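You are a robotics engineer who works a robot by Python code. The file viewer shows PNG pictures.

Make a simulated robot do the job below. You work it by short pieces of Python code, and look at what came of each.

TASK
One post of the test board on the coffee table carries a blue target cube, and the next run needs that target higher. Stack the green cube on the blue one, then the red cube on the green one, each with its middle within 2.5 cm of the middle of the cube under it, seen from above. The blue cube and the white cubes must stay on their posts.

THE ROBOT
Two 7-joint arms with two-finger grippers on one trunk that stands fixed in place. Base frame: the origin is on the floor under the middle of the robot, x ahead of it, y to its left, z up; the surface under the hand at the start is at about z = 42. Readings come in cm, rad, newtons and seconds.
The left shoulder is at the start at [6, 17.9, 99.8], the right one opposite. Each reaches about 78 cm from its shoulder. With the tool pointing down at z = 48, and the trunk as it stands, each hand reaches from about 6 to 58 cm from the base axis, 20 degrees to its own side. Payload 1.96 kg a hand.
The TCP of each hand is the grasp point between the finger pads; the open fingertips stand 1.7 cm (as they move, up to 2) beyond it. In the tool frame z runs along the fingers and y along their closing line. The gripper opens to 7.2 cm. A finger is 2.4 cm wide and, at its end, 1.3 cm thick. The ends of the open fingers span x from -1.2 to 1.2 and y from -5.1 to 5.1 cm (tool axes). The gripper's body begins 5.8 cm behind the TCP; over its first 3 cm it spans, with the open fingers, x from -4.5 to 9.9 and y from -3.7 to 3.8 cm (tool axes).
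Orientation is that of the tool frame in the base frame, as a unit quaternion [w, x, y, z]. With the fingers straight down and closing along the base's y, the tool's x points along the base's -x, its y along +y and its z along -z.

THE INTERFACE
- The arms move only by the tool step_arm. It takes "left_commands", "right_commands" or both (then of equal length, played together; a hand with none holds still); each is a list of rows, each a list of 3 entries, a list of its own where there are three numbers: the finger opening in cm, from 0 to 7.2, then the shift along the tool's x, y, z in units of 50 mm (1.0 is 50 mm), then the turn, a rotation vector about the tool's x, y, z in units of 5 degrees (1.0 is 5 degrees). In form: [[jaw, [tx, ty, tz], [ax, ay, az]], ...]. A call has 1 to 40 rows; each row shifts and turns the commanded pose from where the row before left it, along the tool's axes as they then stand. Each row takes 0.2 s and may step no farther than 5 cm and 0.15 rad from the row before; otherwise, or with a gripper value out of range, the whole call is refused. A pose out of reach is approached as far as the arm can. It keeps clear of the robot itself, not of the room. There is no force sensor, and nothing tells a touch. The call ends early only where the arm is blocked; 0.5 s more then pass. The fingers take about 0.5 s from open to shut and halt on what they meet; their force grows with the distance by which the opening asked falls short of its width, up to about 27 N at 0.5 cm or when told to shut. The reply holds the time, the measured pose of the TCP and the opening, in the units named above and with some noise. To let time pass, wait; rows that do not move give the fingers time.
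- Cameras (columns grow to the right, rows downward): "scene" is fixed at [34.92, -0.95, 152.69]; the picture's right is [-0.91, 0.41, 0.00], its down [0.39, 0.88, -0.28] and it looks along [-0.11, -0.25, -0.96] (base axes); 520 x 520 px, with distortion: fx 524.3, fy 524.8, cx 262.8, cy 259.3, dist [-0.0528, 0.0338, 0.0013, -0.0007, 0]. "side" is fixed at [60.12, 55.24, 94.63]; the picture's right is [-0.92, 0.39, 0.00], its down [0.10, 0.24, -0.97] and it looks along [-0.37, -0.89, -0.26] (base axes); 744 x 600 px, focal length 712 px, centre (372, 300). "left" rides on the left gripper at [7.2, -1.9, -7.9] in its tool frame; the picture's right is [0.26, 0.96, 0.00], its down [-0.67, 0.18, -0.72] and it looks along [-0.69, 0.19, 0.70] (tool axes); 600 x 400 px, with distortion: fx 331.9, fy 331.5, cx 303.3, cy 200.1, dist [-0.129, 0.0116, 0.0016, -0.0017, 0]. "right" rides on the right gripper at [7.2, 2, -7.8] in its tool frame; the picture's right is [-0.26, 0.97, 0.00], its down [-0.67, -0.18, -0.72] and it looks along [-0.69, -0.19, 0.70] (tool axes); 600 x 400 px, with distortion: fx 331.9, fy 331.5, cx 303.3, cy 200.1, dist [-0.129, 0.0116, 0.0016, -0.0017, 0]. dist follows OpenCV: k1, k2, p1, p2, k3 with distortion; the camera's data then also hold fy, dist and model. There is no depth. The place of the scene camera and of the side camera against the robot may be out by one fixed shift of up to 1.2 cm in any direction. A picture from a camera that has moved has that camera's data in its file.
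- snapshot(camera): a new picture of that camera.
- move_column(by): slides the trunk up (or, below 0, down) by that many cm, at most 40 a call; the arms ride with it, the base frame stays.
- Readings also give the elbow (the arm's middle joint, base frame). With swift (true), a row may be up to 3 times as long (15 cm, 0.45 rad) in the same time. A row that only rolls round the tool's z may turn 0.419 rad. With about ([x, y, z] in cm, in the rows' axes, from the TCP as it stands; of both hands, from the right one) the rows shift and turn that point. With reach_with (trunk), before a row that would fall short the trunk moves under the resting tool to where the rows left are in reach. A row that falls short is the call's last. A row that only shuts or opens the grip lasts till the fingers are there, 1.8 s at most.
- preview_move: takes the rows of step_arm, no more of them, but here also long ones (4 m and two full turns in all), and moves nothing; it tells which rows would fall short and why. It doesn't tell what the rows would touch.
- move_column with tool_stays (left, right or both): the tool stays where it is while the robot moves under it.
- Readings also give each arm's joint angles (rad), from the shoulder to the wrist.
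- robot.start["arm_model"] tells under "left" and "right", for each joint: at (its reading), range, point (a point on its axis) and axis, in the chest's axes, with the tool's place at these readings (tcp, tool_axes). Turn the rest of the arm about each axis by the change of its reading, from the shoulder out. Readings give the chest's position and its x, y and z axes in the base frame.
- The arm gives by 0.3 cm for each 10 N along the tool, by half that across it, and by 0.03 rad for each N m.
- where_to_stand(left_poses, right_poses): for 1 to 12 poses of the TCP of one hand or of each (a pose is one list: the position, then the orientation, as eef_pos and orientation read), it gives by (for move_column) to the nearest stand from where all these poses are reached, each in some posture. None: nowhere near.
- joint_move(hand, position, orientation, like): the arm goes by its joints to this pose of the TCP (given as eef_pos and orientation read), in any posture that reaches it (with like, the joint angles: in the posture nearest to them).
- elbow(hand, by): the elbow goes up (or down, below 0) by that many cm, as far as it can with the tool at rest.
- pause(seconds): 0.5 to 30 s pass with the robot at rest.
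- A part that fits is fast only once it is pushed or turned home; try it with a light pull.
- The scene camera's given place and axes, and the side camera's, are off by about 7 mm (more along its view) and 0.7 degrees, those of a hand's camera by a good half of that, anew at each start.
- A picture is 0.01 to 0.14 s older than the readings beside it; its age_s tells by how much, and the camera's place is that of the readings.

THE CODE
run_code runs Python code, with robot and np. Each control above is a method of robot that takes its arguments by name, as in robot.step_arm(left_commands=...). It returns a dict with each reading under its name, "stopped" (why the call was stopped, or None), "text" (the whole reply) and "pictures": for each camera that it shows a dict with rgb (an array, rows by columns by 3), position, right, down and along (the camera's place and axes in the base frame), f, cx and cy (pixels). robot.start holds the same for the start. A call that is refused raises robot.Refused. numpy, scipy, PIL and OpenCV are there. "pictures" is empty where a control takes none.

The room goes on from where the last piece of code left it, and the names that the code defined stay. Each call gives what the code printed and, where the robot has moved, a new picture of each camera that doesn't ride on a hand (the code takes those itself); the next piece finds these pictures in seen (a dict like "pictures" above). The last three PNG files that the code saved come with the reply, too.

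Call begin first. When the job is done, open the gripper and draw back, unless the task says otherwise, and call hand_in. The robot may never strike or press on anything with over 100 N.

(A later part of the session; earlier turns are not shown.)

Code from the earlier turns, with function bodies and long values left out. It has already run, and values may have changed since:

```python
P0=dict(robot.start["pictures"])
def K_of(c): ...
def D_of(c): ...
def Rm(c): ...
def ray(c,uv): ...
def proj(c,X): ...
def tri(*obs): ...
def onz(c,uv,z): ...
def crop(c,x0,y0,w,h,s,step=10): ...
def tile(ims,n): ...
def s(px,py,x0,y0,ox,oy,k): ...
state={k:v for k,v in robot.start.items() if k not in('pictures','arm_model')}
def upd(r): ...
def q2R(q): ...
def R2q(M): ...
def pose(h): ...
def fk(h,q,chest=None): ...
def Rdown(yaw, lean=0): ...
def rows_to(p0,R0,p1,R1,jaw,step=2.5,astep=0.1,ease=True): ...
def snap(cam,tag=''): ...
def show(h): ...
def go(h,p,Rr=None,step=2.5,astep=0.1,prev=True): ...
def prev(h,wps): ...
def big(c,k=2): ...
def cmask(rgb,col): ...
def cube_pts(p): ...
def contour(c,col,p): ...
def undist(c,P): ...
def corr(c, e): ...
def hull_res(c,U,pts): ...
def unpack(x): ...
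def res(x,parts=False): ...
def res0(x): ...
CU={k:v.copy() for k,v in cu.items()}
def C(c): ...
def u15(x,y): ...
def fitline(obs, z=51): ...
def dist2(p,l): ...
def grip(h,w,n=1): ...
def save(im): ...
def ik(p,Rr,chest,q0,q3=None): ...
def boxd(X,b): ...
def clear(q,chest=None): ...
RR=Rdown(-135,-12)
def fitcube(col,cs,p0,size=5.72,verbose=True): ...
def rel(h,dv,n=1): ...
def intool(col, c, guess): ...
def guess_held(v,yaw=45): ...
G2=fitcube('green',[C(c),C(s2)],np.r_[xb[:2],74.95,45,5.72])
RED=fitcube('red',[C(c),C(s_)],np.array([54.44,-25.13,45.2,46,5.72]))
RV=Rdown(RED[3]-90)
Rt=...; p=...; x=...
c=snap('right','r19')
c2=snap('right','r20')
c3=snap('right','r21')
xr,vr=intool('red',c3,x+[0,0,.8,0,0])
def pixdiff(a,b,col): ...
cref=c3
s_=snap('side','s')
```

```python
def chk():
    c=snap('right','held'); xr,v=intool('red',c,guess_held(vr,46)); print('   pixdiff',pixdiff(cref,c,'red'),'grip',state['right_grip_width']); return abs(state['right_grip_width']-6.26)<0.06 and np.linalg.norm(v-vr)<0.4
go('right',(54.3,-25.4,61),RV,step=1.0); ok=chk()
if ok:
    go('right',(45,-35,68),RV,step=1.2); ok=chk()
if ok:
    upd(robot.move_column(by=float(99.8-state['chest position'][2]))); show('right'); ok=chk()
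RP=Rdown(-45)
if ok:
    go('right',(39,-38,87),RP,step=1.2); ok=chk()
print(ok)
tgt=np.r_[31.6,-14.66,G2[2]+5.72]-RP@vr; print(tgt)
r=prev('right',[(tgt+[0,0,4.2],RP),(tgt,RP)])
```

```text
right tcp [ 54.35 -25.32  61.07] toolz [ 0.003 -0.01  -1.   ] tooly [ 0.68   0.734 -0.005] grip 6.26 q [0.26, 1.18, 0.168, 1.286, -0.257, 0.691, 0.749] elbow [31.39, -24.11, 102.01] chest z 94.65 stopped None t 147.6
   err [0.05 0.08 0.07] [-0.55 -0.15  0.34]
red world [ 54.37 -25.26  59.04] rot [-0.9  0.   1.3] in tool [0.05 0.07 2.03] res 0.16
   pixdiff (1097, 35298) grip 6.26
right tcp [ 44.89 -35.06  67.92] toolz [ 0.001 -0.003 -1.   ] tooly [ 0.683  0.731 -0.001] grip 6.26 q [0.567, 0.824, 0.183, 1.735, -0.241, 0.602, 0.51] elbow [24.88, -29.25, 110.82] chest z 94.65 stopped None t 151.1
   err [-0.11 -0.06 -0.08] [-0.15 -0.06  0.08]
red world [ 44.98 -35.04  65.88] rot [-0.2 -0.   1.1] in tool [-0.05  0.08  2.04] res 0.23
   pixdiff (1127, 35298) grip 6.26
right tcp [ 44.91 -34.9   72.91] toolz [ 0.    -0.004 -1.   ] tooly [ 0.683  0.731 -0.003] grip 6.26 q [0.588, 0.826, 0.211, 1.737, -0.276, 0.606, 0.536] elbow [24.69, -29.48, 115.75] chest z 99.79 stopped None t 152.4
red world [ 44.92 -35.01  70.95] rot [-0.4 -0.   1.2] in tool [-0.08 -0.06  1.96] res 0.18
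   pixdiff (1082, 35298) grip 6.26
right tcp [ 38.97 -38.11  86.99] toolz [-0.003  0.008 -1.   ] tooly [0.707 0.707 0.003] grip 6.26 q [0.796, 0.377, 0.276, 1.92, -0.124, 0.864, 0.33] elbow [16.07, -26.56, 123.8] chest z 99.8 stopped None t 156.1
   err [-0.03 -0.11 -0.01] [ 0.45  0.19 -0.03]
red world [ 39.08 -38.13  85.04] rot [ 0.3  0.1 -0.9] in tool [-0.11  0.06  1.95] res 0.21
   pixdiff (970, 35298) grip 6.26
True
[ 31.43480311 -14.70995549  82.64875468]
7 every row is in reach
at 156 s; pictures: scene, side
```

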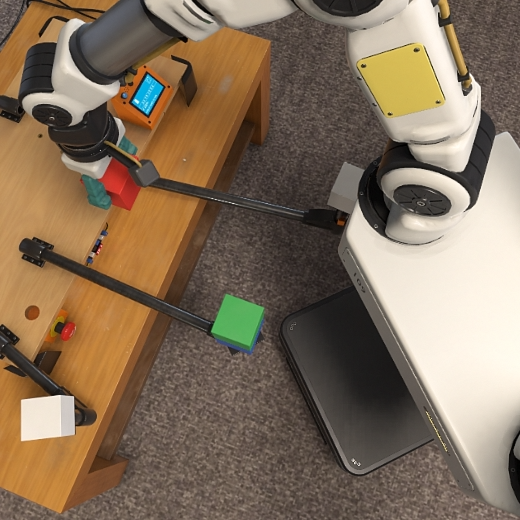

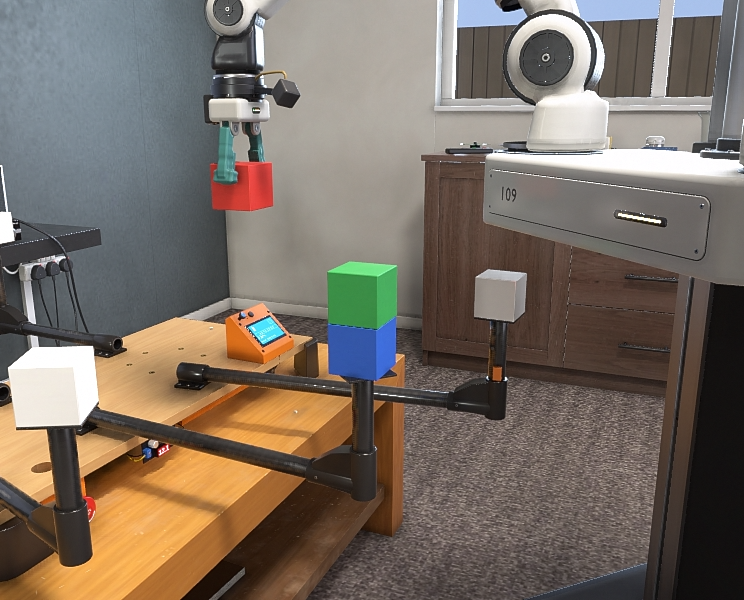

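```python
go('right',tgt+[0,0,4.2],RP,step=1.2); ok=chk()
if ok:
    go('right',tgt+[0,0,1.3],RP,step=0.6)
    c=snap('right','p1'); s_=snap('side','s')
    g=guess_held(vr)
    xr=fitcube('red',[C(c),C(s_)],g); fitcube('red',[C(s_)],g); fitcube('red',[C(c)],g)
    Gs=fitcube('green',[C(s_),C(seen['scene']|{'cam':'scene'})],G2)
    print('offset',(xr-Gs)[:3].round(2),'gap',round(xr[2]-Gs[2]-5.72,2))
    save(tile([big(c,1.5),crop(s_,300,180,130,150,4,20)],2))
```

```text
right tcp [ 31.65 -14.68  86.94] toolz [ 0.003  0.001 -1.   ] tooly [0.709 0.705 0.003] grip 6.26 q [0.424, -0.044, 0.541, 2.459, 0.037, 0.719, 0.876] elbow [8.1, -16.78, 127.08] chest z 99.93 stopped None t 161.2
   err [0.22 0.03 0.09] [ 0.06 -0.15 -0.18]
red world [ 31.63 -14.74  84.81] rot [-0.2  0.2 -1.1] in tool [-0.02 -0.06  2.13] res 0.17
   pixdiff (1277, 35298) grip 6.26
right tcp [ 31.55 -14.77  84.04] toolz [ 0.003 -0.003 -1.   ] tooly [ 0.706  0.708 -0.   ] grip 6.26 q [0.414, 0.061, 0.539, 2.487, -0.061, 0.6, 0.962] elbow [11.07, -17.92, 126.82] chest z 99.93 stopped None t 163.1
   err [ 0.12 -0.06  0.09] [-0.19 -0.17  0.08]
red [ 31.57 -14.74  81.85  45.16] [('right', 0.32), ('side', 0.57)]
red [ 31.59 -14.53  81.89  45.85] [('side', 0.24)]
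red [ 31.58 -14.75  81.85  45.16] [('right', 0.3)]
green [ 31.64 -14.55  75.03  45.08] [('side', 0.22), ('scene', 0.21)]
offset [-0.07 -0.19  6.82] gap 1.1
at 163 s; pictures: scene, side, v17.png
```

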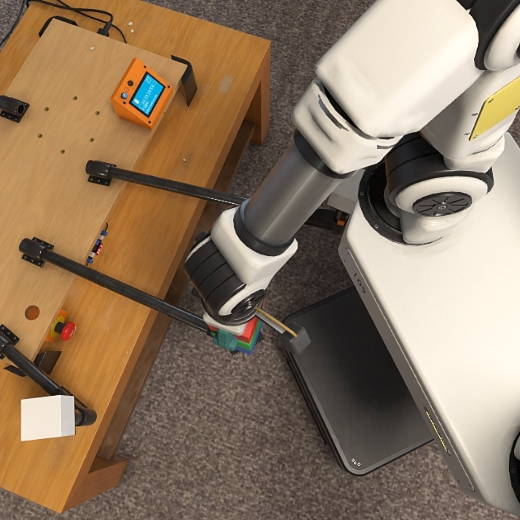

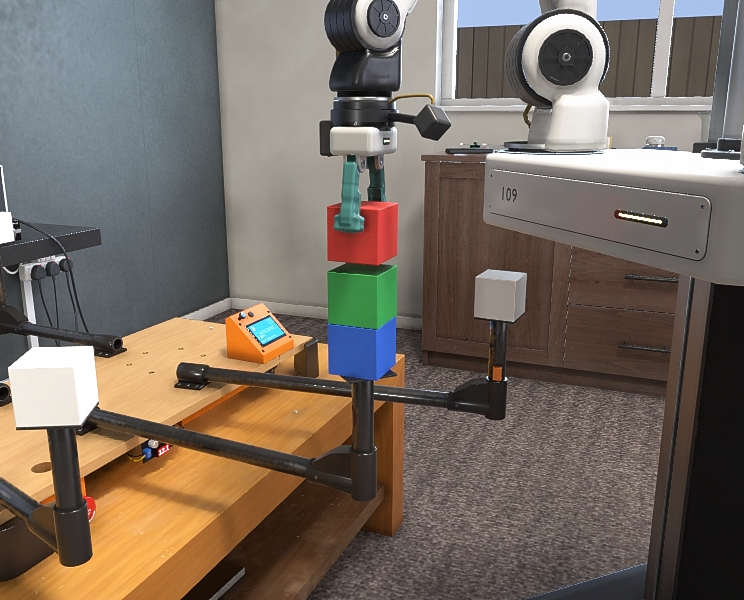

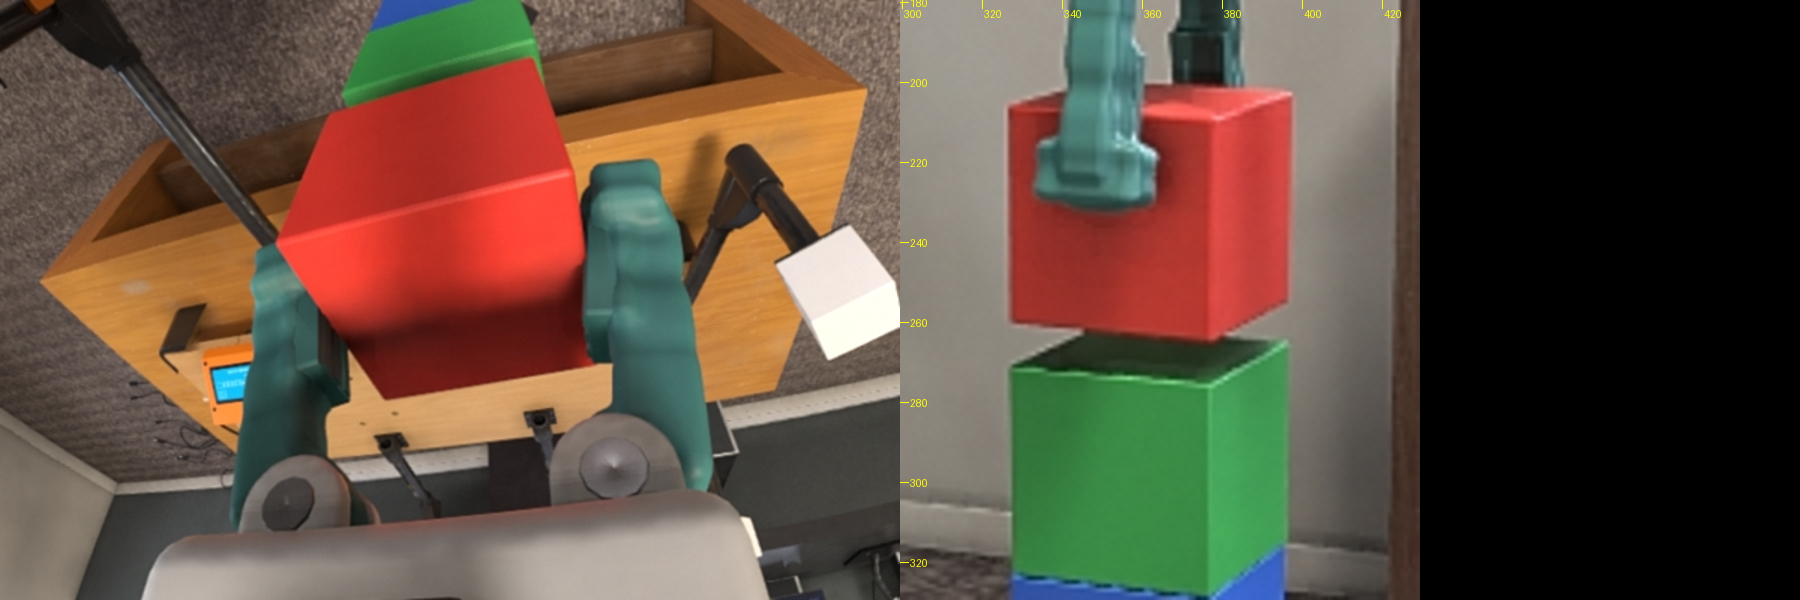

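```python
rel('right',[0.04,0.1,-0.8],5)
s_=snap('side','s'); x1=fitcube('red',[C(s_)],xr-[0,0,.8,0,0]); gap=x1[2]-Gs[2]-5.72; print('gap',gap)
rel('right',[0,0,-float(np.clip(gap+0.05,0.1,0.5))],3)
upd(robot.pause(seconds=0.5))
s2=snap('side','s'); x2=fitcube('red',[C(s2)],x1-[0,0,gap,0,0]); print('gap',x2[2]-Gs[2]-5.72)
save(tile([crop(s_,300,190,130,200,5,20),crop(s2,300,190,130,200,5,20)],2))
```

```text
right tcp [ 31.4  -14.57  83.14] toolz [ 0.003 -0.003 -1.   ] tooly [ 0.706  0.708 -0.   ] grip 6.26 q [0.401, 0.094, 0.536, 2.489, -0.096, 0.571, 0.998] elbow [11.42, -18.27, 126.55] chest z 99.93 stopped None t 164.4
red [ 31.72 -14.15  81.16  46.27] [('side', 0.32)]
gap 0.4117742304982519
right tcp [ 31.42 -14.71  82.95] toolz [ 0.002 -0.001 -1.   ] tooly [0.709 0.705 0.001] grip 6.26 q [0.401, 0.112, 0.532, 2.485, -0.106, 0.56, 1.004] elbow [12.29, -18.44, 126.29] chest z 99.95 stopped None t 165.4
red [ 31.51 -14.64  80.79  45.38] [('side', 0.16)]
gap 0.038661948644302946
at 166 s; pictures: scene, side, v18.png
```

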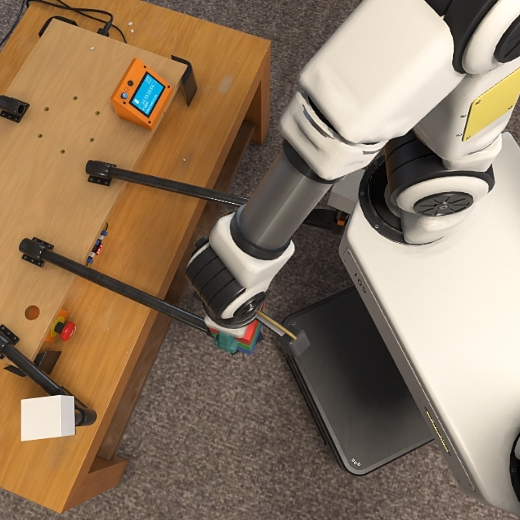

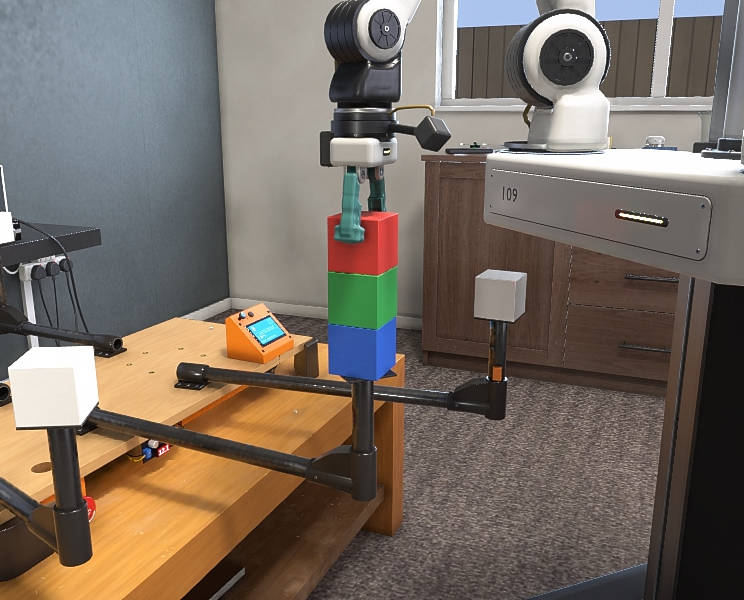

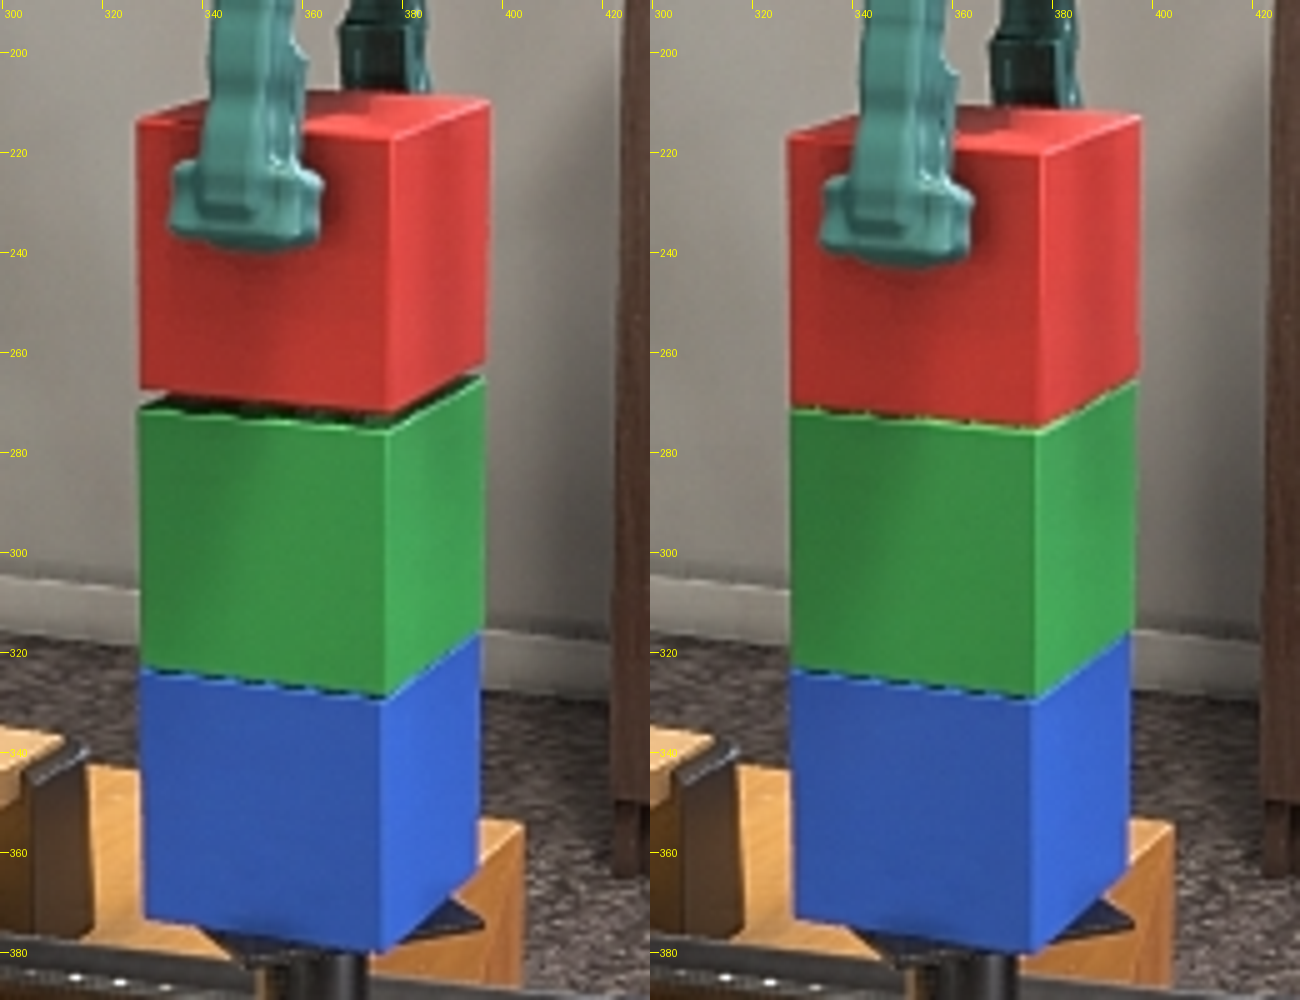

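```python
grip('right',6.6,2); grip('right',7.2,3); show('right')
rel('right',[0,0,3],6); rel('right',[0,0,4],4)
c=snap('right','p2')
r=prev('right',[((27,-38,90),RP)])
save(big(c,1.5))
```

```text
right tcp [ 31.4  -14.68  82.64] toolz [ 0.  0. -1.] tooly [0.709 0.705 0.   ] grip 7.15 q [0.398, 0.119, 0.529, 2.489, -0.115, 0.553, 1.014] elbow [12.48, -18.41, 126.2] chest z 99.93 stopped None t 168.0
right tcp [ 31.44 -14.53  85.8 ] toolz [-0.001 -0.002 -1.   ] tooly [ 0.709  0.705 -0.002] grip 7.15 q [0.412, -0.003, 0.539, 2.473, 0.002, 0.67, 0.911] elbow [9.29, -17.33, 126.94] chest z 99.93 stopped None t 169.6
right tcp [ 31.44 -14.76  89.68] toolz [-0.001 -0.002 -1.   ] tooly [ 0.709  0.705 -0.002] grip 7.15 q [0.407, -0.145, 0.51, 2.436, 0.094, 0.833, 0.822] elbow [5.6, -16.18, 127.02] chest z 99.93 stopped None t 170.9
5 every row is in reach
at 171 s; pictures: scene, side, v19.png
```

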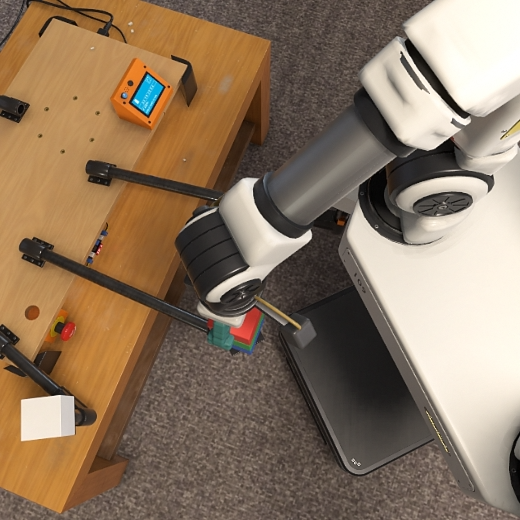

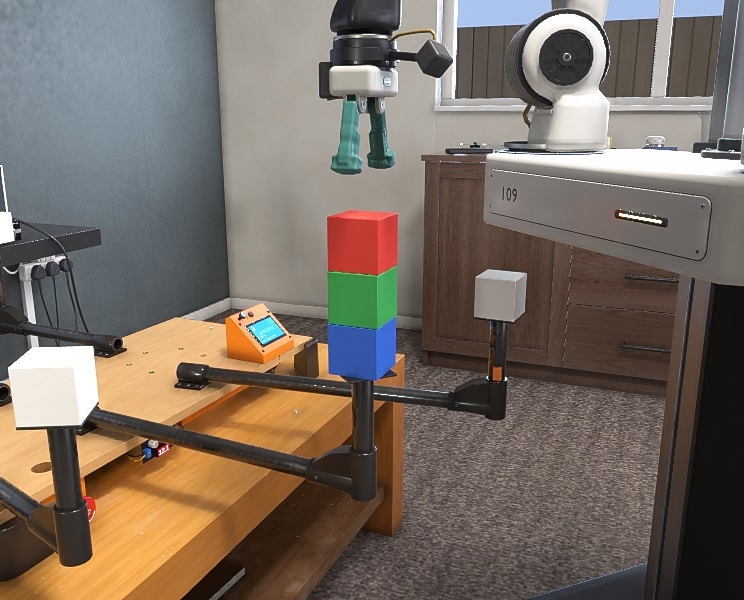

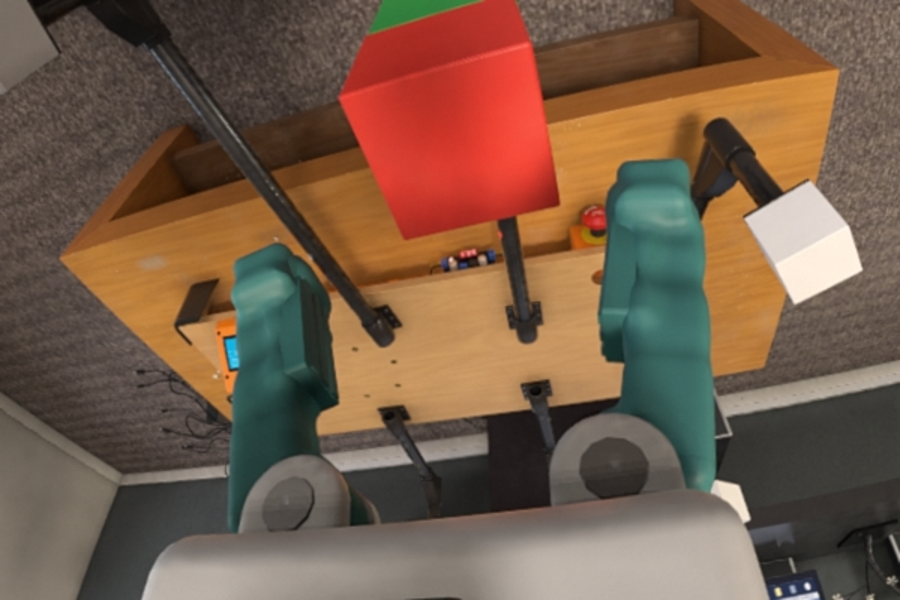

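```python
go('right',(31,-41,89.5),RP,step=2)
go('right',(31,-41,89.5),Rdown(75,10),astep=0.12)
upd(robot.pause(seconds=6))
c=snap('right','f'); s_=snap('side','fs'); t_=snap('scene','ft')
F={}
for col,z in(('blue',69.25),('green',75.0),('red',80.75)):
    F[col]=fitcube(col,[C(c),C(s_)]+([C(t_)] if col=='red' else []),np.array([31.6,-14.6,z,45,5.72]))
print('green-blue',(F['green']-F['blue'])[:3].round(2),'red-green',(F['red']-F['green'])[:3].round(2),'blue moved',(F['blue']-CU['blue'])[:3].round(2))
save(big(c,1.5))
save(tile([big(P0['side'],1.2),big(s_,1.2)],2))
```

```text
right tcp [ 31.12 -41.05  89.61] toolz [ 0.  0. -1.] tooly [0.709 0.705 0.   ] grip 7.15 q [0.874, 0.169, 0.134, 2.103, -0.03, 0.869, 0.063] elbow [11.59, -23.46, 126.0] chest z 99.92 stopped None t 174.7
   err [ 0.12 -0.05  0.11] [ 0.    0.   -0.18]
right tcp [ 30.92 -40.91  89.41] toolz [ 0.044  0.168 -0.985] tooly [-0.968  0.252 -0.001] grip 7.15 q [1.176, 0.234, 0.379, 2.049, 0.077, 0.965, -2.166] elbow [10.97, -26.02, 125.64] chest z 99.86 stopped None t 179.4
   err [-0.08  0.09 -0.09] [-0.02 -0.02  0.39]
blue [ 31.59 -14.75  69.14  44.27] [('right', 0.78), ('side', 0.31)]
green [ 31.57 -14.65  74.99  44.69] [('right', 0.22), ('side', 0.25)]
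red [ 31.57 -14.6   80.81  45.27] [('right', 3.14), ('side', 0.2), ('scene', 0.32)]
green-blue [-0.02  0.1   5.85] red-green [-0.    0.04  5.82] blue moved [-0.06 -0.13 -0.1 ]
at 185 s; pictures: scene, side, v20.png, v21.png
```

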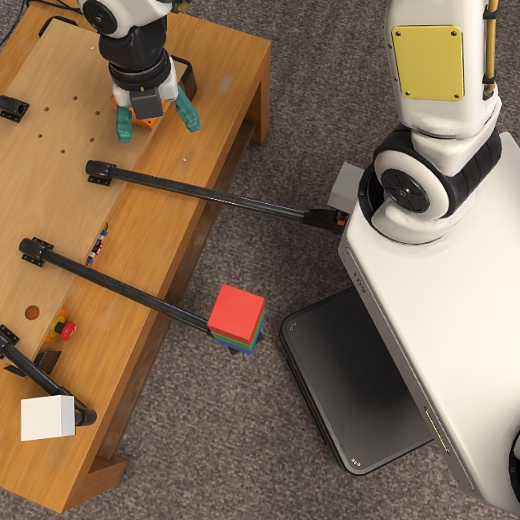

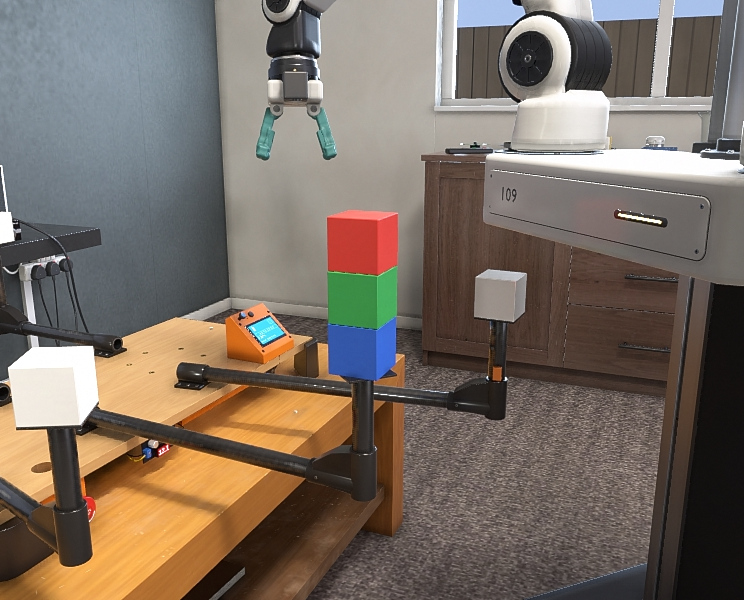

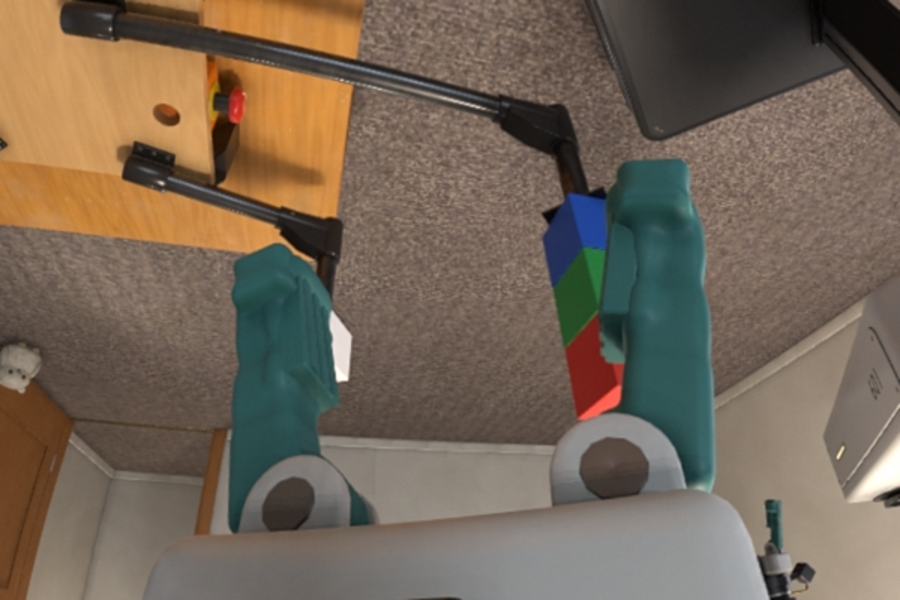

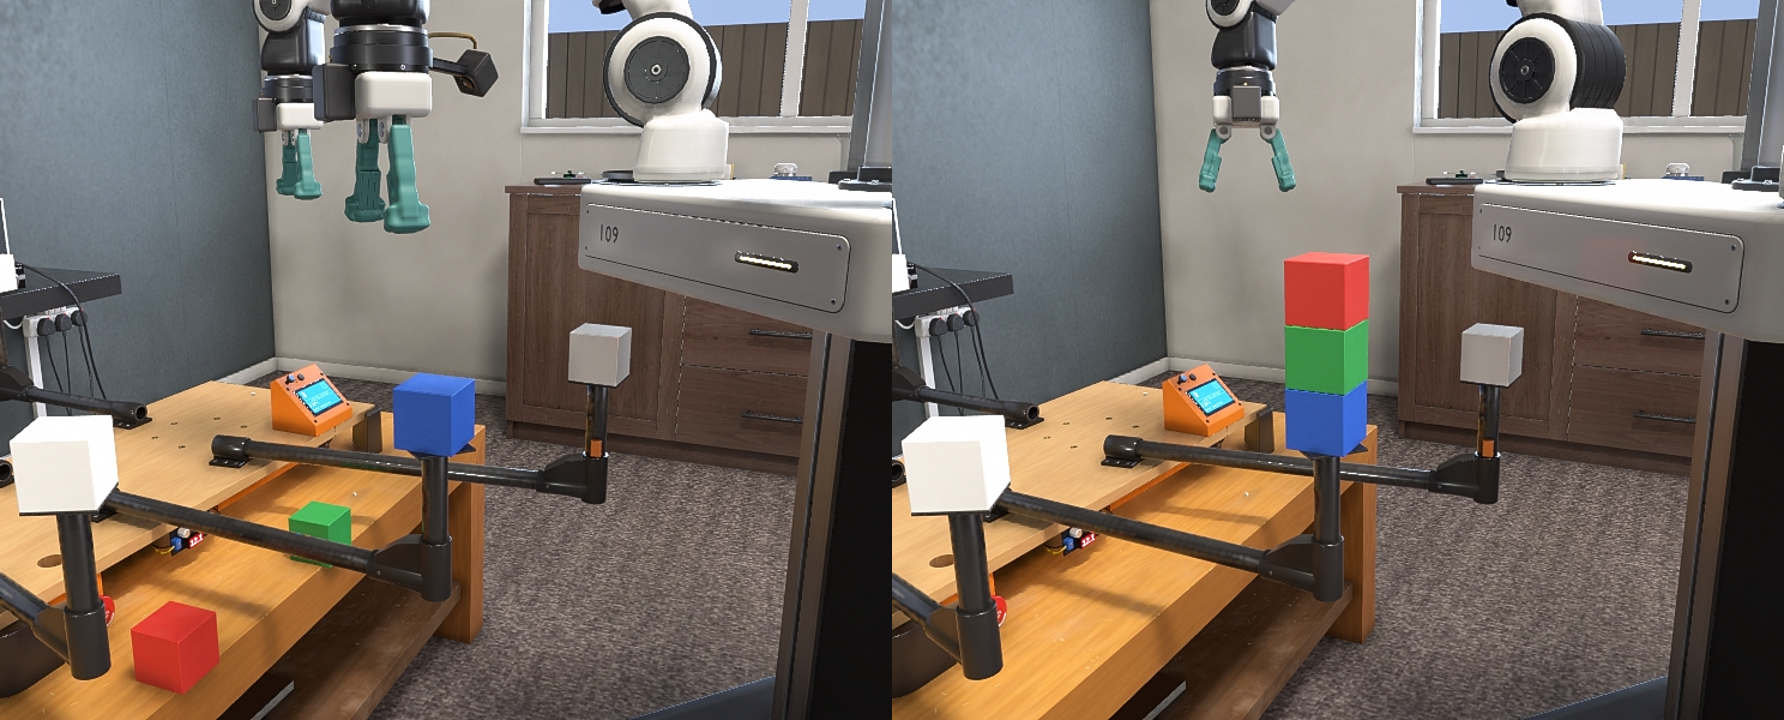

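Request:
hand_in()

```text
Handed in.
```

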